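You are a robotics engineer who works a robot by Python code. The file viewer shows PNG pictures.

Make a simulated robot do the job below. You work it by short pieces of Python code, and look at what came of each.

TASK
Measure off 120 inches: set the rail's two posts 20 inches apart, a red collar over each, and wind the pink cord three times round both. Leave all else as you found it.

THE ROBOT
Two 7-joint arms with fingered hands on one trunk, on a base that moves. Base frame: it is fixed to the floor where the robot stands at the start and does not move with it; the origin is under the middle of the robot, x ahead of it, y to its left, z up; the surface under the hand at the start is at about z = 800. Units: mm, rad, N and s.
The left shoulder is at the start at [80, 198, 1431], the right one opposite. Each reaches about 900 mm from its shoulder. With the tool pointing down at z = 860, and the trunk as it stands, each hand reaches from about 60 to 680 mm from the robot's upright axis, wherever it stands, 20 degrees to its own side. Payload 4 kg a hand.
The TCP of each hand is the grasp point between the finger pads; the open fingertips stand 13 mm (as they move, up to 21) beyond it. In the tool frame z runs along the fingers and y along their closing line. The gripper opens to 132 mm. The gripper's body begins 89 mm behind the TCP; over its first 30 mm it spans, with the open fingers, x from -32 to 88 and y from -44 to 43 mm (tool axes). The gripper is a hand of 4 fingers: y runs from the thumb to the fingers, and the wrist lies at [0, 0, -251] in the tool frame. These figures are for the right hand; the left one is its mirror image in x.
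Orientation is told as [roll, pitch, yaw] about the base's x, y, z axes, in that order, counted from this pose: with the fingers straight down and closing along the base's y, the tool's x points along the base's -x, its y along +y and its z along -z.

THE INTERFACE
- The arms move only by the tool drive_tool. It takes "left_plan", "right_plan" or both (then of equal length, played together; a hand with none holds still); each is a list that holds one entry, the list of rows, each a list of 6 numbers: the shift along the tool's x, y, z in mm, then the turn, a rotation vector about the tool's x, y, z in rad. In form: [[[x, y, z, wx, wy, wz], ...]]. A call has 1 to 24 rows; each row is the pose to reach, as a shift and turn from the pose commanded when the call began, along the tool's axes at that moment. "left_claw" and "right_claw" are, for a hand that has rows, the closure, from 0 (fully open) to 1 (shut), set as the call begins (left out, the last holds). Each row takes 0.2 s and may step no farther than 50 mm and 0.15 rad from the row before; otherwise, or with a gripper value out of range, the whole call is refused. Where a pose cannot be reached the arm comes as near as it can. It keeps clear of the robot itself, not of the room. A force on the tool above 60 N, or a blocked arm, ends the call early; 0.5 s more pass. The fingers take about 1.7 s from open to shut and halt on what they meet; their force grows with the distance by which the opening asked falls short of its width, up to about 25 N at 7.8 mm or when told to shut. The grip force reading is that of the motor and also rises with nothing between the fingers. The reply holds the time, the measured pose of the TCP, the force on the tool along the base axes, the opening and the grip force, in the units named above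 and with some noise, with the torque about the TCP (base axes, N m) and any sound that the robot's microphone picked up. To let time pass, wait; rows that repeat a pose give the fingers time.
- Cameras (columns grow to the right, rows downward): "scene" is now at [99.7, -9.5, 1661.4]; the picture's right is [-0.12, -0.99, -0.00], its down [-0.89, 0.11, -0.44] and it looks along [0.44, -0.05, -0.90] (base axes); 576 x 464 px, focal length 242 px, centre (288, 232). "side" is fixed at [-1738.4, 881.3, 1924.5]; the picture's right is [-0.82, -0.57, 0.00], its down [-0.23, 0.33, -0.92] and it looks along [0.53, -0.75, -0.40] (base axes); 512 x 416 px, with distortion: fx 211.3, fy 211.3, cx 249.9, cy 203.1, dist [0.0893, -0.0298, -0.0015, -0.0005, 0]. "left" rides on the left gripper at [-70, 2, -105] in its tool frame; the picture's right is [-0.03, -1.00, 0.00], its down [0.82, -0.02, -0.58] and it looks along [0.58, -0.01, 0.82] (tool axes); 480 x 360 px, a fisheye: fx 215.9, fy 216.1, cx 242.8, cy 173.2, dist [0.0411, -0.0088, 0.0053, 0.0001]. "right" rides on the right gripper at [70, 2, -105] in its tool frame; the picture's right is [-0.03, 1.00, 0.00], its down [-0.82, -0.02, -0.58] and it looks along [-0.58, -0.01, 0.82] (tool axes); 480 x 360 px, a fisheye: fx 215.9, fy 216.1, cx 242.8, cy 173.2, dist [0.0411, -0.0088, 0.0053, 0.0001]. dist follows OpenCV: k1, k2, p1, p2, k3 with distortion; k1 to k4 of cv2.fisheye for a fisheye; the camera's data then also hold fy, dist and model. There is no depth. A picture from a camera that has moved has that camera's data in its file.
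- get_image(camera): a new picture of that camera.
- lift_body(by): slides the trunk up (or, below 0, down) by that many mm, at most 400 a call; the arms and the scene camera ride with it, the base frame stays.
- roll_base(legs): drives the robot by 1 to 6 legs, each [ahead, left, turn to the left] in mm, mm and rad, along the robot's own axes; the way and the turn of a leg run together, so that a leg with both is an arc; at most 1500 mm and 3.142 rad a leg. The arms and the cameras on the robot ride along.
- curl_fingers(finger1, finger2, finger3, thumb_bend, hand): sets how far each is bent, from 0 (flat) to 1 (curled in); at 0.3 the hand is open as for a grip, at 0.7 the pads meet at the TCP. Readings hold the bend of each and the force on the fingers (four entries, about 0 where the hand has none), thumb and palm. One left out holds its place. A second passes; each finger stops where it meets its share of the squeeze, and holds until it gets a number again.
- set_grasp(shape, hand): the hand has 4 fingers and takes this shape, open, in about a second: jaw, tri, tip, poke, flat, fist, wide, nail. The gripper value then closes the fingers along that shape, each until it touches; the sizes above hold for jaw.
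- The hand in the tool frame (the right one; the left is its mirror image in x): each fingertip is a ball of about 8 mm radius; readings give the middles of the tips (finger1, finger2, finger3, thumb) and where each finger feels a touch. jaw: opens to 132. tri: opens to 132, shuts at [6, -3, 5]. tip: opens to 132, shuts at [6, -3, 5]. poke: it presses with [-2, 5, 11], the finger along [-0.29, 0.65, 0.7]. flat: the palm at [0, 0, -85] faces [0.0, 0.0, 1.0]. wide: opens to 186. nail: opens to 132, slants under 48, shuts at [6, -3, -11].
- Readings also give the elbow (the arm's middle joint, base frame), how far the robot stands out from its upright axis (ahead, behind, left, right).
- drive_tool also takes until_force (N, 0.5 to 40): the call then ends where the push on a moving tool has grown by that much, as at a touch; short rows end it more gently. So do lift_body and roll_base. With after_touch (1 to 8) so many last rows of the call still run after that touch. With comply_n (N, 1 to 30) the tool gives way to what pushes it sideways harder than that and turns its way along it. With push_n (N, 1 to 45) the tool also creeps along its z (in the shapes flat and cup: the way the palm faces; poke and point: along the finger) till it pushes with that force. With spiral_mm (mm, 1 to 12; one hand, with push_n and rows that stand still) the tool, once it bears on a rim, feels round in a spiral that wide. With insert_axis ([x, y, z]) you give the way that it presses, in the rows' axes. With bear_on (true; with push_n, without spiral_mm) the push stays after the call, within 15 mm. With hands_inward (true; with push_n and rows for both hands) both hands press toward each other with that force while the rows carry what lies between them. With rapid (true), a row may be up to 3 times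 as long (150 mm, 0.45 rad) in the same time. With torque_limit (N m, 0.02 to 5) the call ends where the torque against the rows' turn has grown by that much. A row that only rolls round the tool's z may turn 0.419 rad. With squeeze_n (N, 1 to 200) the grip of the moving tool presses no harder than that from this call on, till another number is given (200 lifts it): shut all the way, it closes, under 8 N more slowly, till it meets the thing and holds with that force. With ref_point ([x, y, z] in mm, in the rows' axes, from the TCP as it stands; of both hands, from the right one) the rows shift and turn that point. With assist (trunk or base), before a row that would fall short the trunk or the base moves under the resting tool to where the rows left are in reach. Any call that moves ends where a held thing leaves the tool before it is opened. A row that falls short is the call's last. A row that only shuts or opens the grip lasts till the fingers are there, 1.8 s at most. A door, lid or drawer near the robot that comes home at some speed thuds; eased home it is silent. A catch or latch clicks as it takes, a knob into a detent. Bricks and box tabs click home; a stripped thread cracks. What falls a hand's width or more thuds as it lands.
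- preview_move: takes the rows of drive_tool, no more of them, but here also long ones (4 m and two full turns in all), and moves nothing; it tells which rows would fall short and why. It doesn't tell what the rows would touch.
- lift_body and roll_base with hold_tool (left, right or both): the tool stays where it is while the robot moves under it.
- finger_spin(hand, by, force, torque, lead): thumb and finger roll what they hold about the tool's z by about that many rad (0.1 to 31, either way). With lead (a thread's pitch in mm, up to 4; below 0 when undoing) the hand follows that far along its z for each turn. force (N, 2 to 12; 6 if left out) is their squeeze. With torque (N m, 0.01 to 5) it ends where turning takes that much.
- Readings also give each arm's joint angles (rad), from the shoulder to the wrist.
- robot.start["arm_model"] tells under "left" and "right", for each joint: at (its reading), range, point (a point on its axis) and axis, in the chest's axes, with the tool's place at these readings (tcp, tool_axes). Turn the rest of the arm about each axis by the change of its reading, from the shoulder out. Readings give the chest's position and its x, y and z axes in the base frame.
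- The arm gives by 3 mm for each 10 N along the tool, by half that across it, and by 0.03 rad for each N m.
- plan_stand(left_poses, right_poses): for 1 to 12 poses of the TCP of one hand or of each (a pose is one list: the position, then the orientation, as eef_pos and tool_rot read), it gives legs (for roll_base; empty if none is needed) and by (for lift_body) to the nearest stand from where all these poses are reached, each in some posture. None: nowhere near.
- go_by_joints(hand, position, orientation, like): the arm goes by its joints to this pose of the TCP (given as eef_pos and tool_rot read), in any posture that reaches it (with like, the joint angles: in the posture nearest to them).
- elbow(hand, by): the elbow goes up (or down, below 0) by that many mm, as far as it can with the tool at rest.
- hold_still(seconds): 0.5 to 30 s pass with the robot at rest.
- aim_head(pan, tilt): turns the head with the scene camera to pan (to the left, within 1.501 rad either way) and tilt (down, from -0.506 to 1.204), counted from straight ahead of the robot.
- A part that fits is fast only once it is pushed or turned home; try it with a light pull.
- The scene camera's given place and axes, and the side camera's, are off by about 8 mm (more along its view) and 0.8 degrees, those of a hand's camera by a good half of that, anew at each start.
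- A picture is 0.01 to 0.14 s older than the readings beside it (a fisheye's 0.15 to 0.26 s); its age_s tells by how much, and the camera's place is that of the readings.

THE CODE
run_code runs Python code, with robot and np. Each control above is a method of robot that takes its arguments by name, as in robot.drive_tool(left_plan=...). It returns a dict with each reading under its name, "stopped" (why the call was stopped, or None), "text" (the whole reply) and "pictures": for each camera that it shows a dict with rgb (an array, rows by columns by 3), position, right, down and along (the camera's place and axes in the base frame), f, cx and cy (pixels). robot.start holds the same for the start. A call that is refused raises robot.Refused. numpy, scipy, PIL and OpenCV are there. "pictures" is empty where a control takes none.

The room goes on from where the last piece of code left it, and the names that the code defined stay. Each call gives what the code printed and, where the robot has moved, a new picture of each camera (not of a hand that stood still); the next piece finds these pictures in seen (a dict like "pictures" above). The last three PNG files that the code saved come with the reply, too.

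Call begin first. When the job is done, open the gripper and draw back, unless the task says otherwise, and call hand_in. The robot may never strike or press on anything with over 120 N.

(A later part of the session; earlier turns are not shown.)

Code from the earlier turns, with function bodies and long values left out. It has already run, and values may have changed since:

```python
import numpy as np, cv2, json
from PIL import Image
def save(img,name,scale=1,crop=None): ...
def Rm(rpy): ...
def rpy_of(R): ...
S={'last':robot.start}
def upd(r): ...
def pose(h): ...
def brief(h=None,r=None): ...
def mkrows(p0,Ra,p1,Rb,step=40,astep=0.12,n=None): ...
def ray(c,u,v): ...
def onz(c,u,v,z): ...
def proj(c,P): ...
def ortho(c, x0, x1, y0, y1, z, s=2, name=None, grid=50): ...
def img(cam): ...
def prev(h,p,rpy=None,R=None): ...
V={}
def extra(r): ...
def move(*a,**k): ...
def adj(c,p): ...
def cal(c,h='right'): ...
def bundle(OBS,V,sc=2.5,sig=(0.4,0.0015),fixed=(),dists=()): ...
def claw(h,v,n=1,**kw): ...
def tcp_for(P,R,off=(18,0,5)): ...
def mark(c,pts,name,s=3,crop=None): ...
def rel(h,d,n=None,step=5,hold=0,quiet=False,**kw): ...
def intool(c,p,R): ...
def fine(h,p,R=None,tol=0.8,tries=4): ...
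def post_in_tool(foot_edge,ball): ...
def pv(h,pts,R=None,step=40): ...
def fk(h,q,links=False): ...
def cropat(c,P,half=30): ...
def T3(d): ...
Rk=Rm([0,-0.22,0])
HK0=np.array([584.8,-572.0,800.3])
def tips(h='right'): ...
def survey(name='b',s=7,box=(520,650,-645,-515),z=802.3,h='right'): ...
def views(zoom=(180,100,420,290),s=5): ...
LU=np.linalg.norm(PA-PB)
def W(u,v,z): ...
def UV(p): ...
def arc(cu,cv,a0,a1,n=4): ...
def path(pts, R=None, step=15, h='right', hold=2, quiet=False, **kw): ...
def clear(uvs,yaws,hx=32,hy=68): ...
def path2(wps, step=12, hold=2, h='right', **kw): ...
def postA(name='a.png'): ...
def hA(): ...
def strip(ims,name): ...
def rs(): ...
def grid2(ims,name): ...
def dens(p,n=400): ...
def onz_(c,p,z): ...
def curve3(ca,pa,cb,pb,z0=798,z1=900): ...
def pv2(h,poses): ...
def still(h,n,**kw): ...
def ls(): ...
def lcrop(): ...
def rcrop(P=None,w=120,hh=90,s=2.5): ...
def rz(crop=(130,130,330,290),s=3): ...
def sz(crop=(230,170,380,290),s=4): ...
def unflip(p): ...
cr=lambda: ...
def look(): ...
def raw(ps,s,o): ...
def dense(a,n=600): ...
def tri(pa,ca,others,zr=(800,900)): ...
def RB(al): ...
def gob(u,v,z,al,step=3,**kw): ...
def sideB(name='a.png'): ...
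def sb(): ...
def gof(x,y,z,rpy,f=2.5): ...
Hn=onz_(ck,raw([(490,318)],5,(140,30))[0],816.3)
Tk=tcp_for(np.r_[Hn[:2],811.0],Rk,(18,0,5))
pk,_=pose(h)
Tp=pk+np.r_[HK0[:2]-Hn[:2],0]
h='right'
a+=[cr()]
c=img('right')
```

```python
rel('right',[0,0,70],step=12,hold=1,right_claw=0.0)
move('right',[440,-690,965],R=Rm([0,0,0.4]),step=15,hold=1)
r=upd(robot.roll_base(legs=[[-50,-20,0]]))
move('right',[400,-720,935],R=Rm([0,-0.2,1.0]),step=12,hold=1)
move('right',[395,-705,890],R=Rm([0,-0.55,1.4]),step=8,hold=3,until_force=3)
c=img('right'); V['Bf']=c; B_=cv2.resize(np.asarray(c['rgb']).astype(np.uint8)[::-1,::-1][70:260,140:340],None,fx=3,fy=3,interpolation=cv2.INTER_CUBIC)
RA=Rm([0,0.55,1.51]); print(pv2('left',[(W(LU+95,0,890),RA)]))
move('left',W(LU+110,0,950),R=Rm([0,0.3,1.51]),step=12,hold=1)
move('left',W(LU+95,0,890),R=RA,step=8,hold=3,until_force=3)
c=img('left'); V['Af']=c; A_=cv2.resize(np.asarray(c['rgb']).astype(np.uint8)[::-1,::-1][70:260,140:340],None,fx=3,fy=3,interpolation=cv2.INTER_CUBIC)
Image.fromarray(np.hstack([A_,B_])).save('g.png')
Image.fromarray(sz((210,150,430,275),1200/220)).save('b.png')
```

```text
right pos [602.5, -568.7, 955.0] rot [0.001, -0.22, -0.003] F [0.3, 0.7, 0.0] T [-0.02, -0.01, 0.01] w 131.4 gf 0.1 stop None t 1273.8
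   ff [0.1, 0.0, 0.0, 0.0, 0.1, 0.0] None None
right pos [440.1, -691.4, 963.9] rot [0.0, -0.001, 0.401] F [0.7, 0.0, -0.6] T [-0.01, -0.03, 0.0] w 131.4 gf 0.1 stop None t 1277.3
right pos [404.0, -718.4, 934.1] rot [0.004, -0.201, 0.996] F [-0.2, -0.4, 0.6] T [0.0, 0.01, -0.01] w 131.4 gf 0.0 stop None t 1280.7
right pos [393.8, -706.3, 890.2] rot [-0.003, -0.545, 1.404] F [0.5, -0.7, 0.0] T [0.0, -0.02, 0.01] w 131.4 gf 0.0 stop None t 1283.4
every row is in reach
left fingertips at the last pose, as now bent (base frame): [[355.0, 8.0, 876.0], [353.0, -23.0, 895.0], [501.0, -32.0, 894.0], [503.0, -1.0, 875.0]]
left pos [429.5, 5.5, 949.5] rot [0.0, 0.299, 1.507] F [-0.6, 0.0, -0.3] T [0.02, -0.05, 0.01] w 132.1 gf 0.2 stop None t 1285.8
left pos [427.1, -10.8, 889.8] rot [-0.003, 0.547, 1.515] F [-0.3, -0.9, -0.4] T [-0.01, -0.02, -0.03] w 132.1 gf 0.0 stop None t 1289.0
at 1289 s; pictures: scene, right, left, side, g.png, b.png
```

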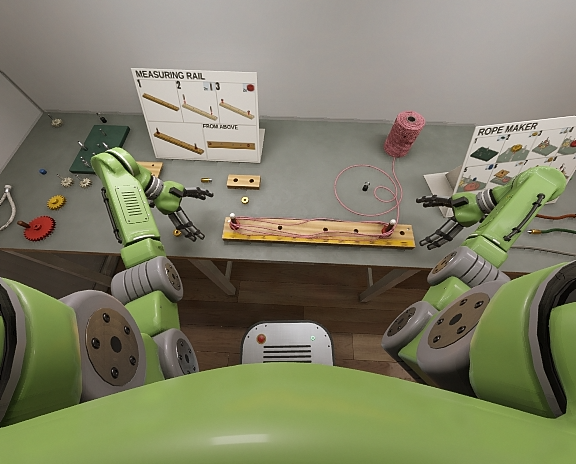

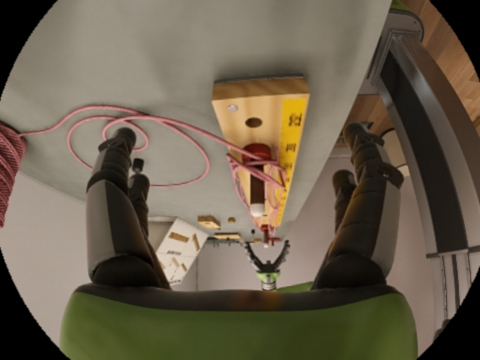

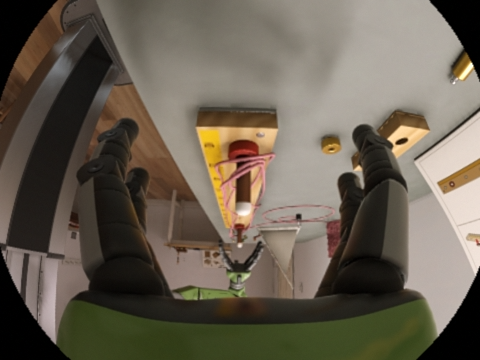

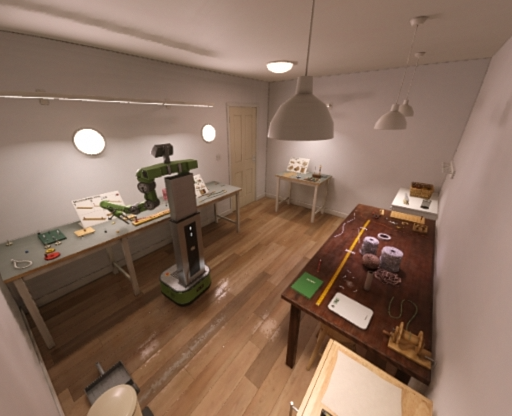

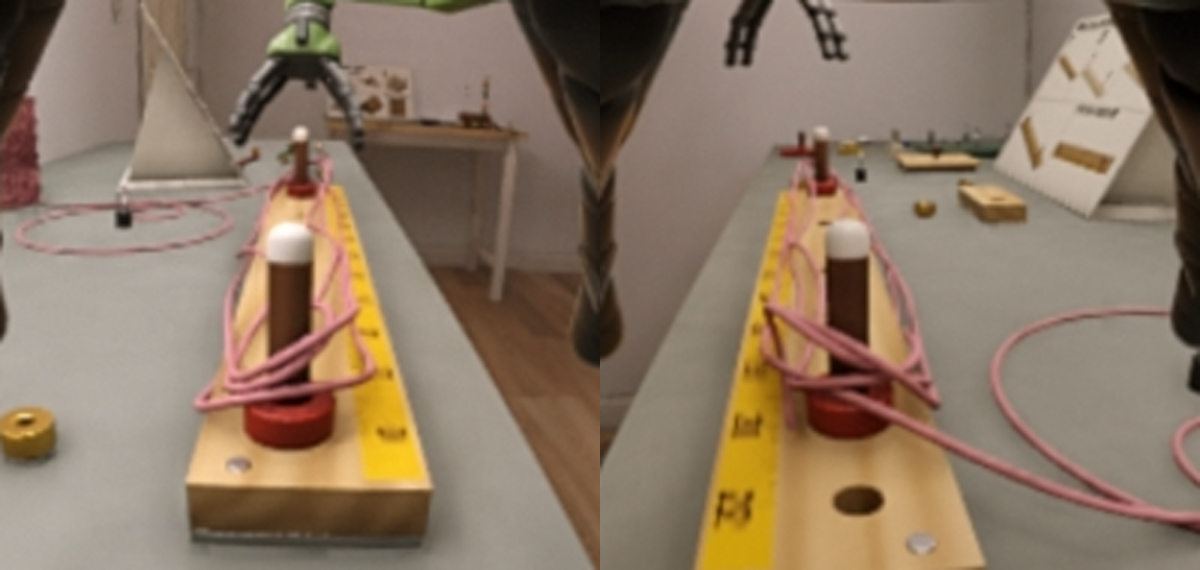

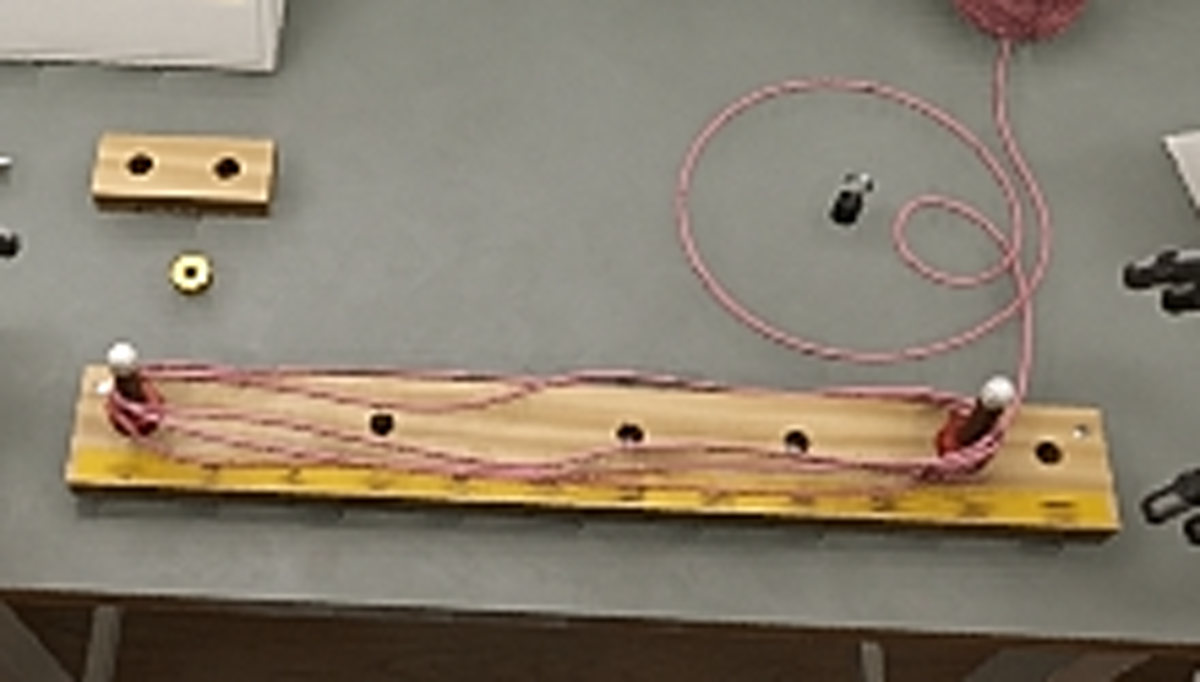

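```python
def unf(p,o): x=(p[0]-o+.5)/3-.5+140; y=(p[1]+.5)/3-.5+70; return np.array([479-x,359-y])
for c,h,Pp,px in [(V['Af'],'left',W(LU,0,0),unf((290,222),0)),(V['Bf'],'right',W(0,0,0),unf((848,220),600))]:
    cc=cal(c,h); zs=np.arange(860,930,0.5); d=[np.linalg.norm(proj(cc,Pp+[0,0,z])-px) for z in zs]; print(h,'top z',zs[np.argmin(d)],'px err',min(d))
move('left',W(LU+130,0,980),R=Rm([0,0.1,1.2]),step=12,hold=1)
move('right',[420,-700,970],R=Rm([0,0,0.5]),step=12,hold=1)
move('right',W(200,95,945),R=Rm([0,0.0,-0.06]),step=18,hold=3)
c=img('right'); V['m1']=c; save(c,'a.png',3,(40,0,440,160))
move('right',W(290,105,945),R=Rm([0,0.3,-0.06]),step=18,hold=3)
c=img('right'); V['m2']=c; save(c,'r.png',2.5)
```

```text
left top z 905.0 px err 1.253302609320439
right top z 902.0 px err 2.7301061567034397
left pos [433.3, 27.4, 982.2] rot [0.001, 0.105, 1.198] F [0.9, 0.1, 0.3] T [0.06, -0.02, -0.04] w 132.1 gf 0.1 stop None t 1291.4
right pos [419.0, -700.8, 971.1] rot [0.001, -0.001, 0.495] F [0.2, 0.4, 0.4] T [-0.01, 0.03, 0.02] w 131.4 gf 0.0 stop None t 1293.7
right pos [498.7, -417.8, 947.3] rot [0.0, 0.001, -0.05] F [0.0, 0.9, -0.1] T [-0.01, 0.01, -0.03] w 131.4 gf 0.1 stop None t 1298.5
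right pos [515.4, -325.3, 941.9] rot [0.0, 0.3, -0.064] F [-0.4, 0.5, -0.9] T [-0.02, -0.01, 0.02] w 131.4 gf 0.0 stop None t 1300.5
at 1301 s; pictures: scene, right, left, side, a.png, r.png
```

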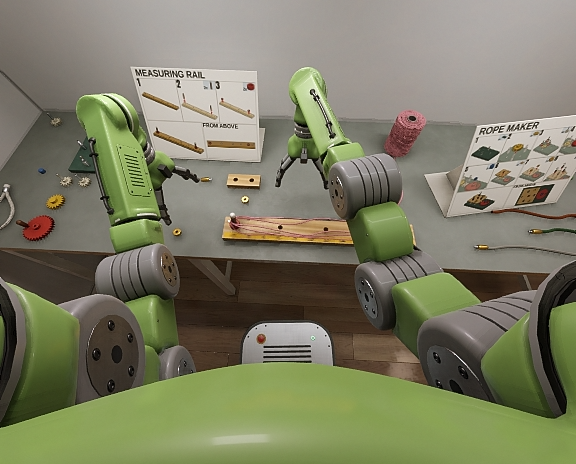

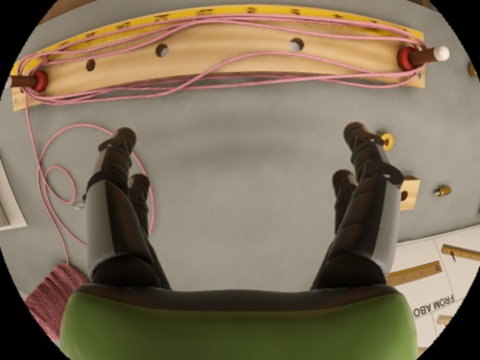

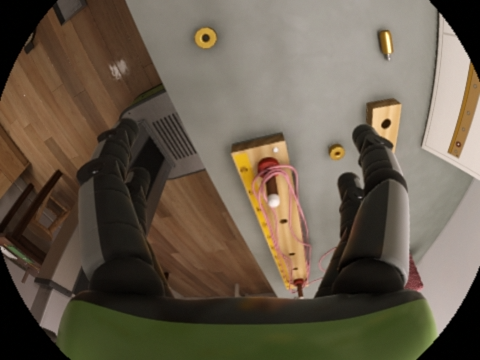

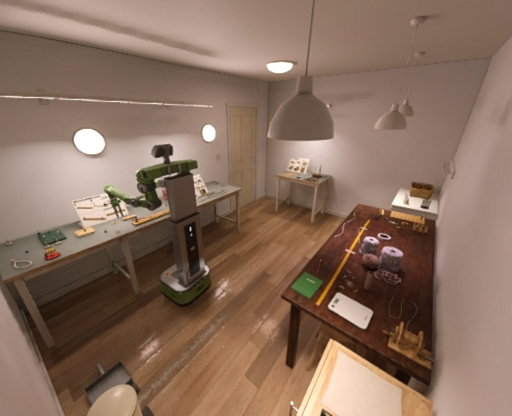

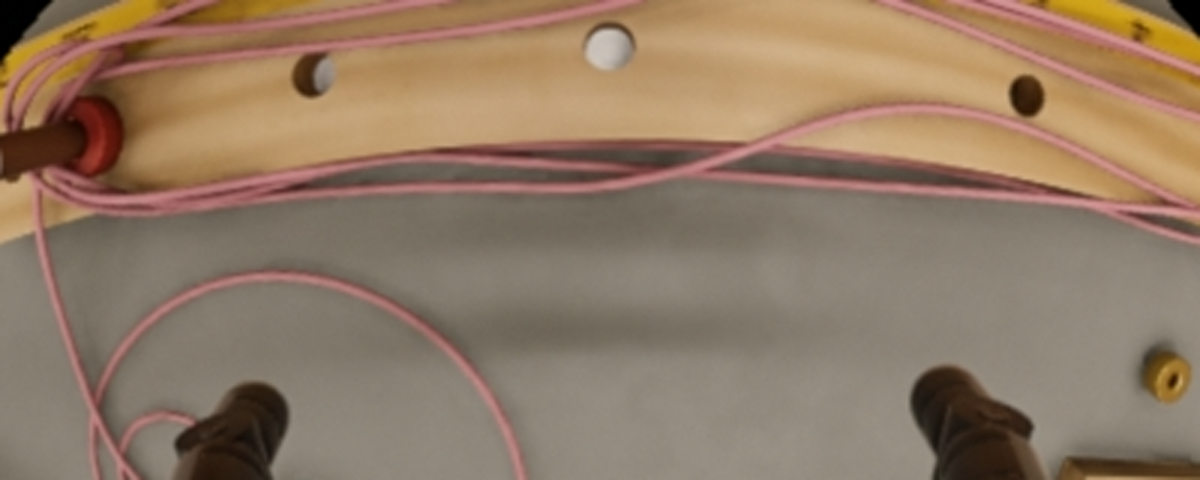

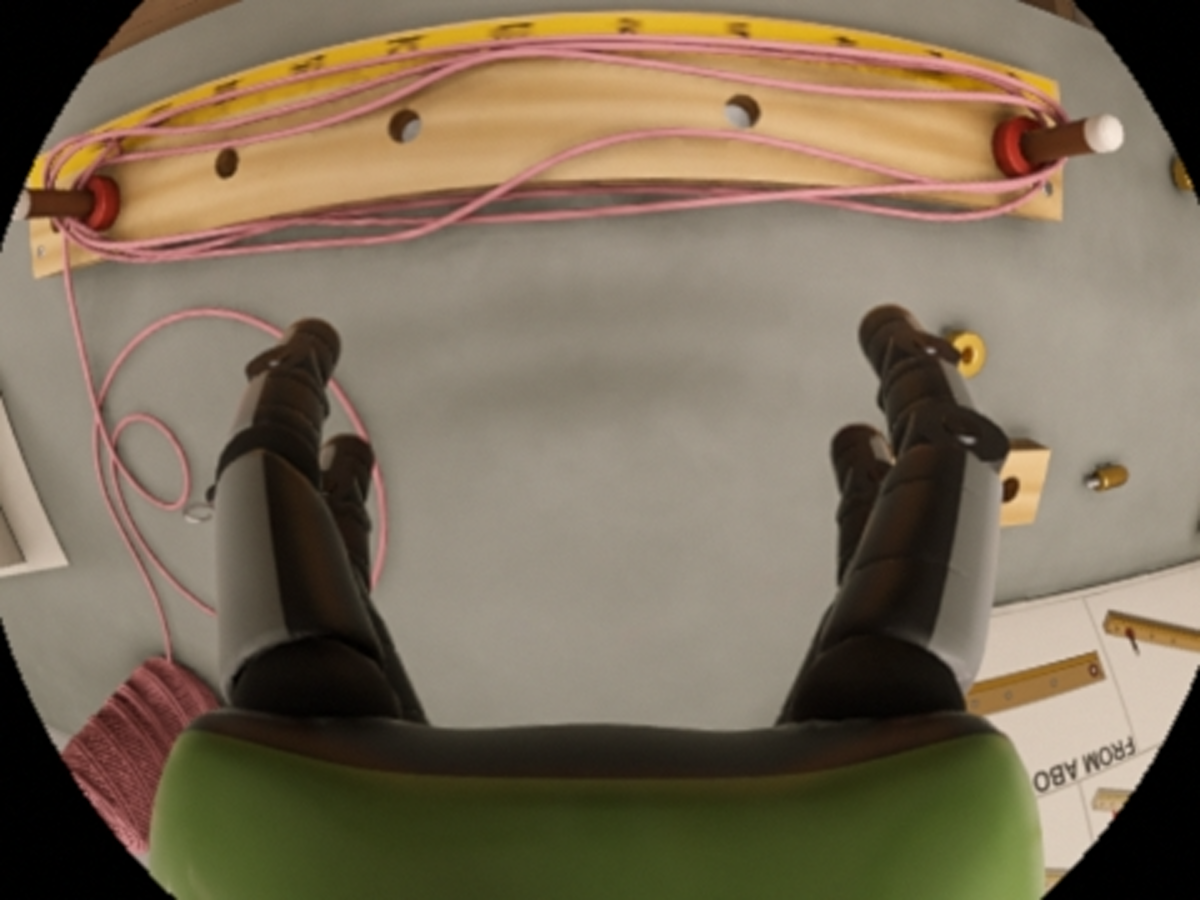

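```python
h='right'; Rt=Rm([0,-0.1,-0.06])
move('left',[380,130,1010],R=Rm([0,0,0.6]),step=15,hold=1)
def presspost(u):
    T=tcp_for(W(u,0,925),Rt,(18,0,5))
    move(h,T+[0,0,25],R=Rt,step=18,hold=2,right_claw=1.0,squeeze_n=6); still(h,6); fine(h,T,R=Rt)
    r=rel(h,[0,0,-26],step=1,until_force=2.5); z1=tips(h)[[0,3],2].mean()
    still(h,6,push_n=4); z2=pose(h)[0][2]; f2=S['last'].get('right_mean force')
    still(h,6,push_n=9); z3=pose(h)[0][2]; f3=S['last'].get('right_mean force'); im=cr()
    still(h,6,push_n=4); z4=pose(h)[0][2]
    print('u',u,'tip z at touch',z1,'TCP',z2,f2,z3,f3,z4)
    rel(h,[0,0,35],step=4,hold=1); return im
print(pv2(h,[(W(LU,18,950),Rt),(W(LU,18,910),Rt)]))
a=[presspost(LU)]; a+=[presspost(0)]
Image.fromarray(np.hstack(a)).save('g.png')
```

```text
left pos [381.6, 127.2, 1009.1] rot [-0.005, 0.001, 0.604] F [-0.6, 0.8, 0.1] T [0.01, 0.01, -0.03] w 132.1 gf 0.2 stop None t 1303.2
every row is in reach
right fingertips at the last pose, as now bent (base frame): [[429.0, -30.0, 905.0], [465.0, -33.0, 908.0], [455.0, -180.0, 908.0], [420.0, -178.0, 904.0]]
right pos [440.6, -105.5, 958.8] rot [-0.003, -0.093, -0.064] F [0.0, 0.0, 0.5] T [0.0, 0.02, 0.0] w 42.8 gf 0.0 stop None t 1306.7
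right pos [440.5, -105.5, 958.8] rot [-0.002, -0.095, -0.06] F [-0.6, -0.1, 1.3] T [-0.03, 0.0, 0.01] w 0.2 gf 6.5 stop None t 1308.5
   ff [0.1, 0.1, 0.0, 0.0, 0.0, 0.0] [-0.18, 0.05, -0.06]
right pos [439.6, -105.3, 931.3] rot [0.001, -0.099, -0.063] F [-0.5, 0.8, 0.4] T [-0.01, 0.01, 0.0] w 0.2 gf 6.0 stop None t 1312.5
Traceback (most recent call last):
  File "code212", line 13, in <module>
    a=[presspost(LU)]; a+=[presspost(0)]
       ~~~~~~~~~^^^^
  File "code212", line 6, in presspost
    r=rel(h,[0,0,-26],step=1,until_force=2.5); z1=tips(h)[[0,3],2].mean()
  File "code15", line 7, in rel
    r=upd(robot.drive_tool(**{h+'_plan':[rows]},**kw))
          ~~~~~~~~~~~~~~~~^^^^^^^^^^^^^^^^^^^^^^^^^^^
Refused: the rows must be a list of 1 to 24 entries
at 1313 s; pictures: scene, right, left, side
```

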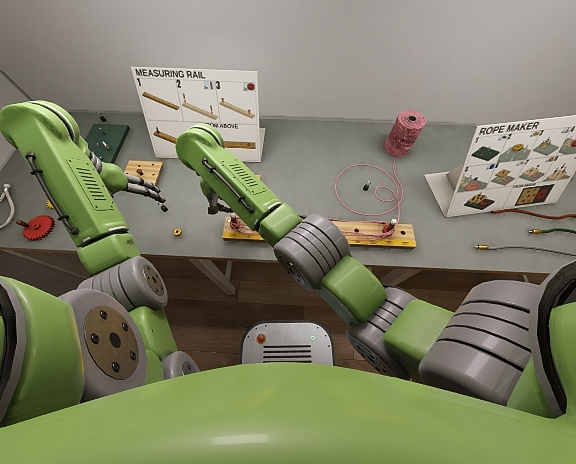

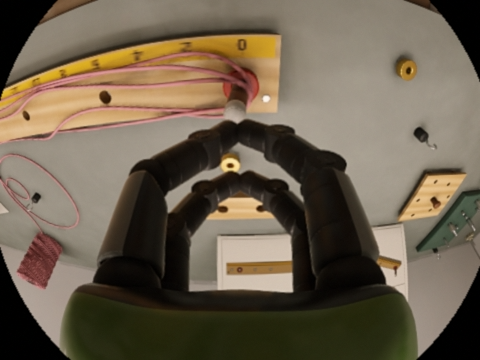

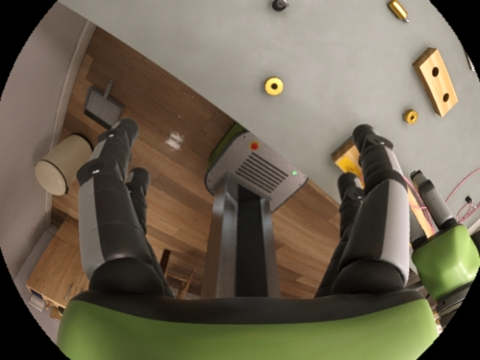

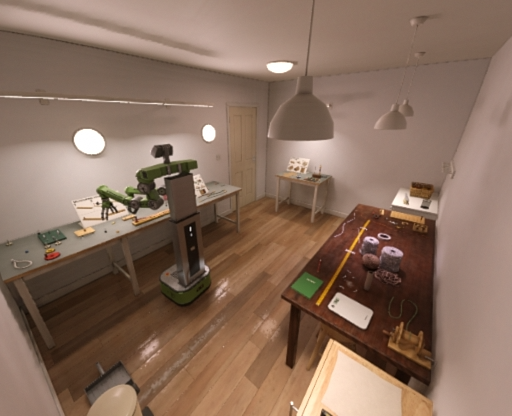

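```python
def presspost(u,go=True):
    T=tcp_for(W(u,0,922),Rt,(18,0,5))
    if go: move(h,T+[0,0,25],R=Rt,step=18,hold=2)
    fine(h,T,R=Rt)
    r=rel(h,[0,0,-20],step=1,hold=0,until_force=2.5); z1=tips(h)[[0,3],2].mean()
    still(h,6,push_n=4); z2=pose(h)[0][2]; f2=S['last'].get('right_mean force')
    still(h,6,push_n=9); z3=pose(h)[0][2]; f3=S['last'].get('right_mean force'); im=cr()
    still(h,6,push_n=4); z4=pose(h)[0][2]
    print('>>> u',u,'tip z at touch',z1,'TCP',z2,f2,z3,f3,z4)
    rel(h,[0,0,35],step=4,hold=1); return im
a=[presspost(LU,False)]; a+=[presspost(0)]
Image.fromarray(np.hstack(a)).save('g.png')
```

```text
right pos [440.6, -103.9, 928.5] rot [0.002, -0.097, -0.063] F [-0.6, 0.4, 0.4] T [0.02, 0.01, -0.03] w 0.2 gf 5.8 stop None t 1316.9
right pos [440.2, -104.7, 917.0] rot [0.002, -0.097, -0.063] F [0.3, -0.7, -0.8] T [-0.01, 0.05, -0.01] w 0.2 gf 5.9 stop stopped in row 14 (right hand): the force on the tool changed by as much as was asked; the commanded pose now lies on the row's line, as far along as the tool got t 1320.2
   ff [0.0, 0.0, 0.0, 0.0, 0.1, 0.0] None None
   !! stopped in row 14 (right hand): the force on the tool changed by as much as was asked; the commanded pose now lies on the row's line, as far along as the tool got
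right pos [440.2, -105.1, 916.6] rot [0.004, -0.097, -0.063] F [0.3, -0.3, 3.5] T [-0.02, 0.04, -0.03] w 0.2 gf 5.7 stop None t 1321.9
   ff [0.0, 0.1, 0.0, 0.1, 0.0, 0.0] [-0.04, 0.0, 3.49]
right pos [440.5, -104.2, 915.9] rot [0.005, -0.099, -0.063] F [-0.7, -0.2, 7.6] T [-0.03, 0.15, 0.0] w 0.2 gf 5.7 stop None t 1323.4
   ff [0.1, 0.0, 0.0, 0.0, 16.0, 0.0] [-0.14, 0.07, 7.66]
right pos [440.7, -103.8, 916.4] rot [0.003, -0.099, -0.063] F [0.0, 0.3, 3.2] T [0.0, 0.06, 0.0] w 0.2 gf 6.0 stop None t 1324.9
   ff [0.0, 0.0, 0.1, 0.0, 0.0, 0.0] [-0.27, -0.08, 5.07]
>>> u 506.8306423254222 tip z at touch 909.6471380532716 TCP 916.6 [-0.04, 0.0, 3.49] 915.9 [-0.14, 0.07, 7.66] 916.4
right pos [439.6, -104.3, 949.4] rot [0.005, -0.1, -0.063] F [0.8, -0.1, 0.0] T [0.03, -0.03, 0.03] w 0.2 gf 5.7 stop None t 1327.0
   ff [0.0, 0.1, 0.1, 0.1, 0.0, 0.0] None None
right pos [409.7, -612.4, 954.0] rot [0.0, -0.099, -0.06] F [-0.1, 0.1, -1.0] T [-0.01, 0.0, -0.03] w 0.2 gf 6.5 stop None t 1334.6
right pos [410.1, -612.8, 928.8] rot [0.0, -0.099, -0.062] F [-0.7, -0.3, 0.5] T [0.01, 0.01, 0.02] w 0.2 gf 5.9 stop None t 1339.4
right pos [410.7, -611.0, 917.2] rot [0.0, -0.099, -0.062] F [0.8, -0.2, 0.4] T [-0.01, -0.01, -0.03] w 0.2 gf 6.5 stop stopped in row 14 (right hand): the force on the tool changed by as much as was asked; the commanded pose now lies on the row's line, as far along as the tool got t 1342.7
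   ff [0.0, 0.1, 0.0, 0.0, 0.0, 0.0] None None
   !! stopped in row 14 (right hand): the force on the tool changed by as much as was asked; the commanded pose now lies on the row's line, as far along as the tool got
right pos [411.3, -612.8, 917.0] rot [0.0, -0.099, -0.062] F [-0.6, -0.5, 3.1] T [-0.01, 0.06, 0.02] w 0.2 gf 6.0 stop None t 1344.0
   ff [0.0, 0.0, 0.1, 0.1, 0.1, 0.1] [0.05, 0.07, 3.4]
right pos [411.0, -611.0, 915.1] rot [-0.002, -0.099, -0.062] F [-0.2, -0.2, 8.7] T [0.03, 0.19, 0.0] w 0.2 gf 6.5 stop None t 1345.5
   ff [0.1, 0.0, 0.0, 0.0, 0.0, 0.0] [-0.43, -0.65, 7.19]
right pos [410.8, -611.5, 916.2] rot [0.0, -0.099, -0.062] F [-0.5, -1.1, 3.0] T [0.03, 0.05, 0.03] w 0.2 gf 6.0 stop None t 1346.8
   ff [0.1, 0.1, 0.1, 0.0, 0.0, 0.0] [-0.61, -0.45, 5.28]
>>> u 0 tip z at touch 910.9478856336924 TCP 917.0 [0.05, 0.07, 3.4] 915.1 [-0.43, -0.65, 7.19] 916.2
right pos [412.1, -612.1, 946.9] rot [0.0, -0.099, -0.062] F [-0.6, -0.4, -0.4] T [0.0, 0.01, 0.01] w 0.2 gf 5.9 stop None t 1348.9
   ff [0.0, 0.1, 0.1, 0.0, 0.0, 0.0] None None
at 1349 s; pictures: scene, right, side, g.png
```

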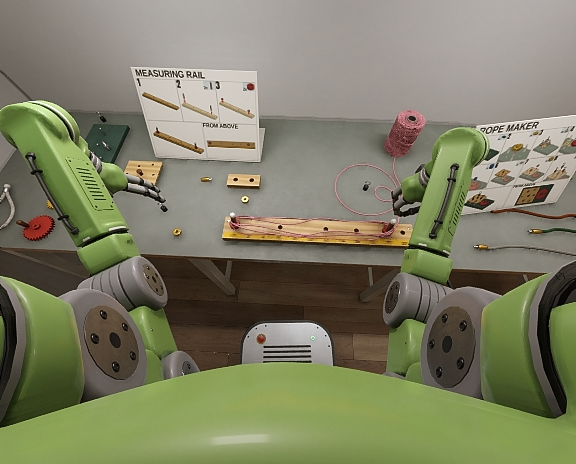

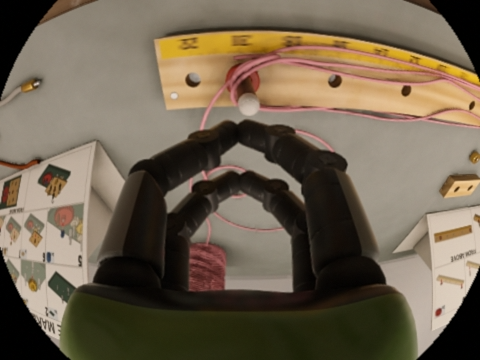

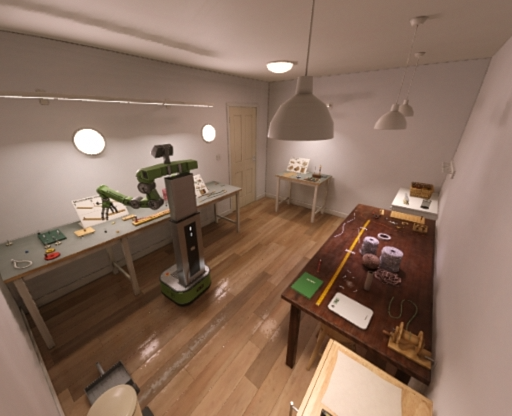

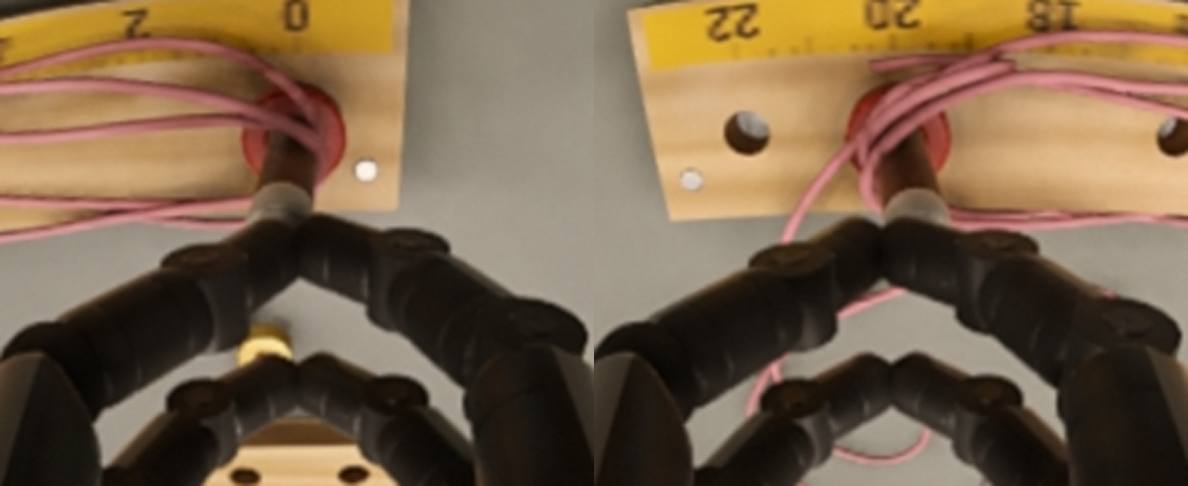

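```python
move('right',[400,-720,1020],R=Rm([0,0,0]),step=15,hold=1,right_claw=0.0,squeeze_n=200)
r=upd(robot.lift_body(by=80))
r=upd(robot.roll_base(legs=[[-130,0,0]])); brief()
c0=img('scene'); r=upd(robot.hold_still(seconds=20)); c1=img('scene'); print(r['text'][-300:])
st=robot.start['pictures']['scene']
a=ortho(st,280,900,-1000,700,802,s=0.8,grid=0); b=ortho(c1,280,900,-1000,700,802,s=0.8,grid=0)
Image.fromarray(np.vstack([a,b])).save('o.png')
q=proj(c1,W(250,60,830)).astype(int); crop=(q[0]-105,q[1]-55,q[0]+105,q[1]+40)
Image.fromarray(np.vstack([cv2.resize(np.asarray(c['rgb']).astype(np.uint8)[crop[1]:crop[3],crop[0]:crop[2]],None,fx=5.5,fy=5.5,interpolation=cv2.INTER_CUBIC) for c in (c0,c1)])).save('b.png')
```

```text
right pos [397.8, -719.5, 1022.0] rot [-0.001, -0.002, 0.003] F [-0.2, -0.2, -0.2] T [0.03, -0.01, 0.0] w 131.2 gf 0.0 stop None t 1351.3
left pos [252.6, 125.6, 1089.9] rot [-0.003, -0.001, 0.604] F [0.1, 0.0, 0.1] T [-0.05, 0.01, -0.04] w 132.1 gf 0.0 stop None t 1354.8
right pos [268.7, -720.4, 1102.7] rot [-0.001, -0.003, 0.003] F [-0.1, -0.7, -0.2] T [0.03, 0.0, 0.02] w 131.2 gf 0.1 stop None t 1354.8
nk travel left (down, up): [-801.0, 39.0]
robot x, y, heading: [-179.4, -270.8, 0.001]
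stands out: [517.0, 275.0, 481.0, 531.0]
chest position: [-176.8, -273.1, 1390.3]
chest axes: [[1.0, 0.0017, -0.0019], [-0.0017, 1.0, 0.0002], [0.0019, -0.0002, 1.0]]
head pan, tilt: [-0.002, 1.11]
stops so far: 5
at 1375 s; pictures: scene, right, left, side, o.png, b.png
```

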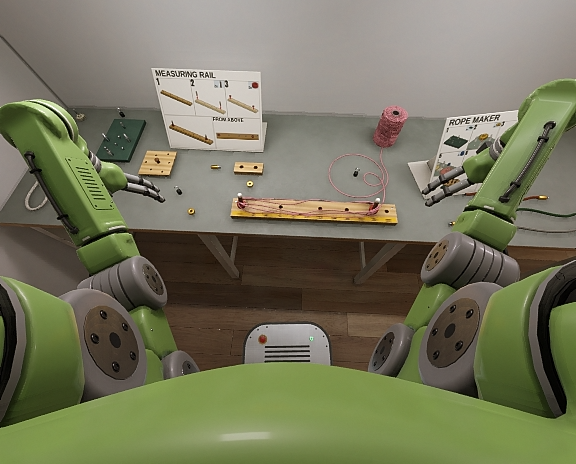

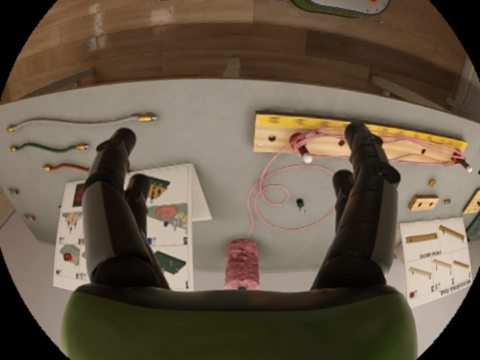

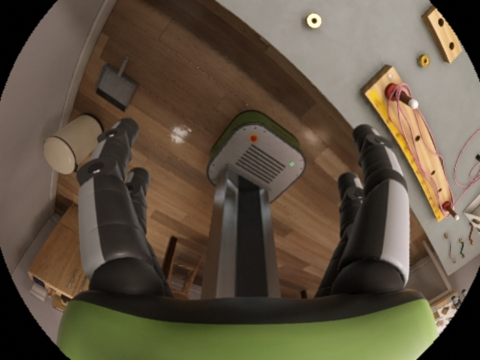

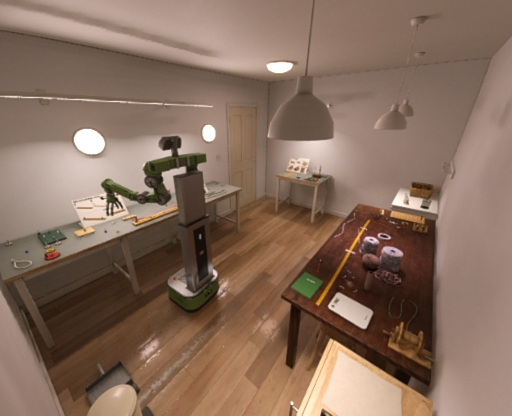

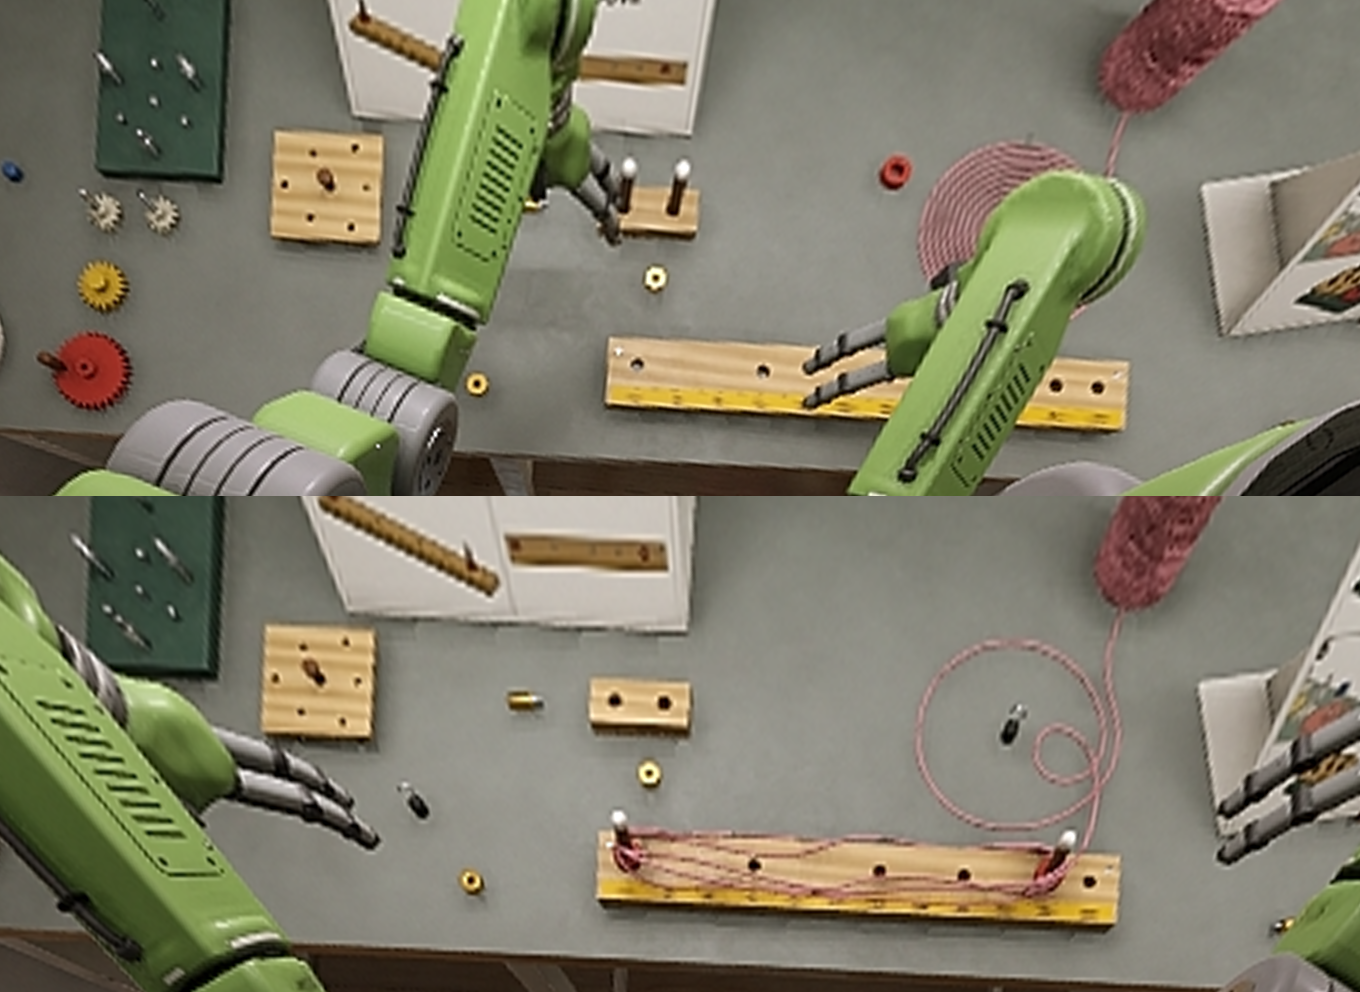

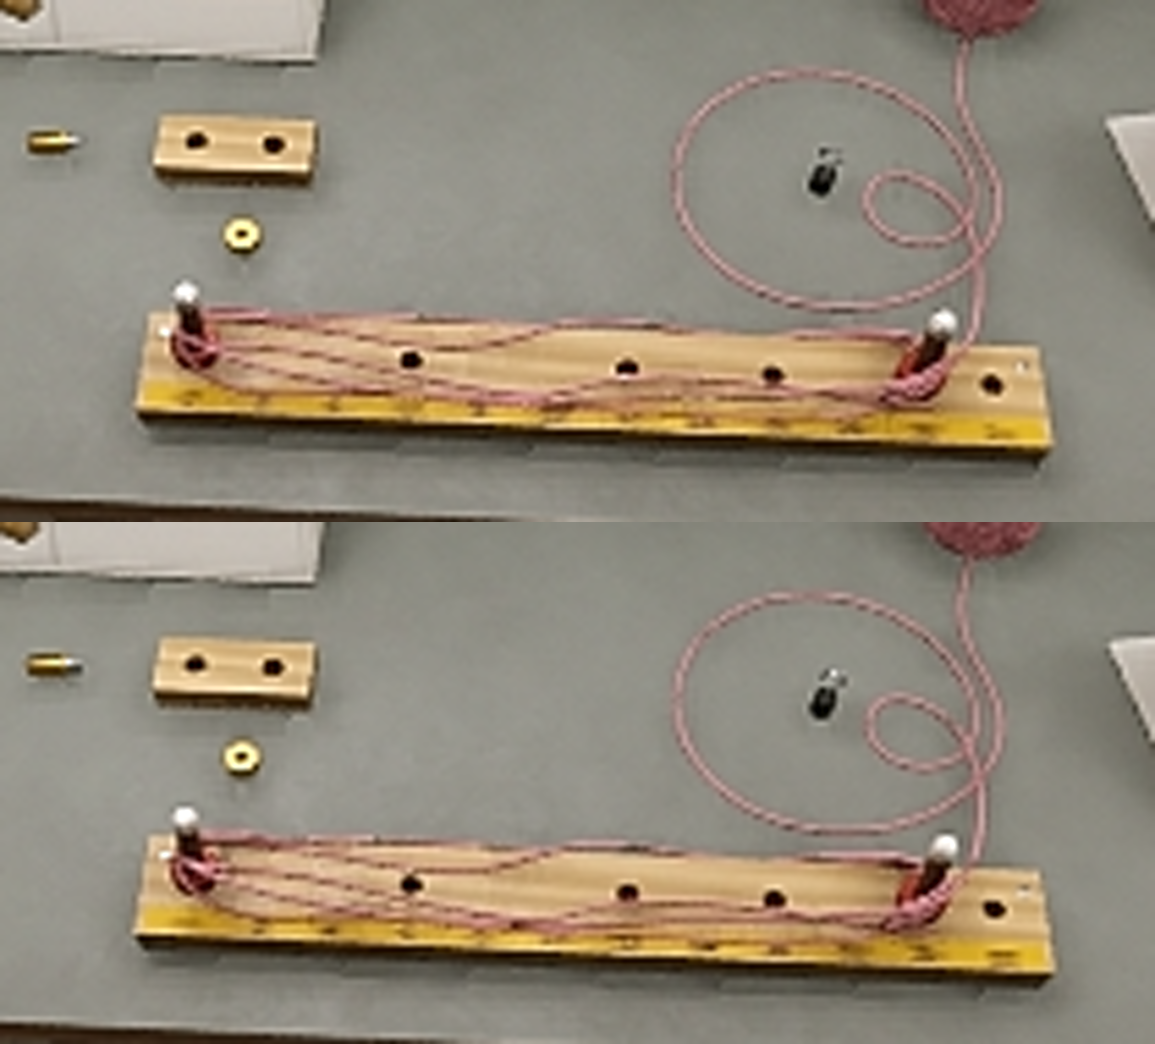

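Request:
hand_in()

```text
Handed in.
```

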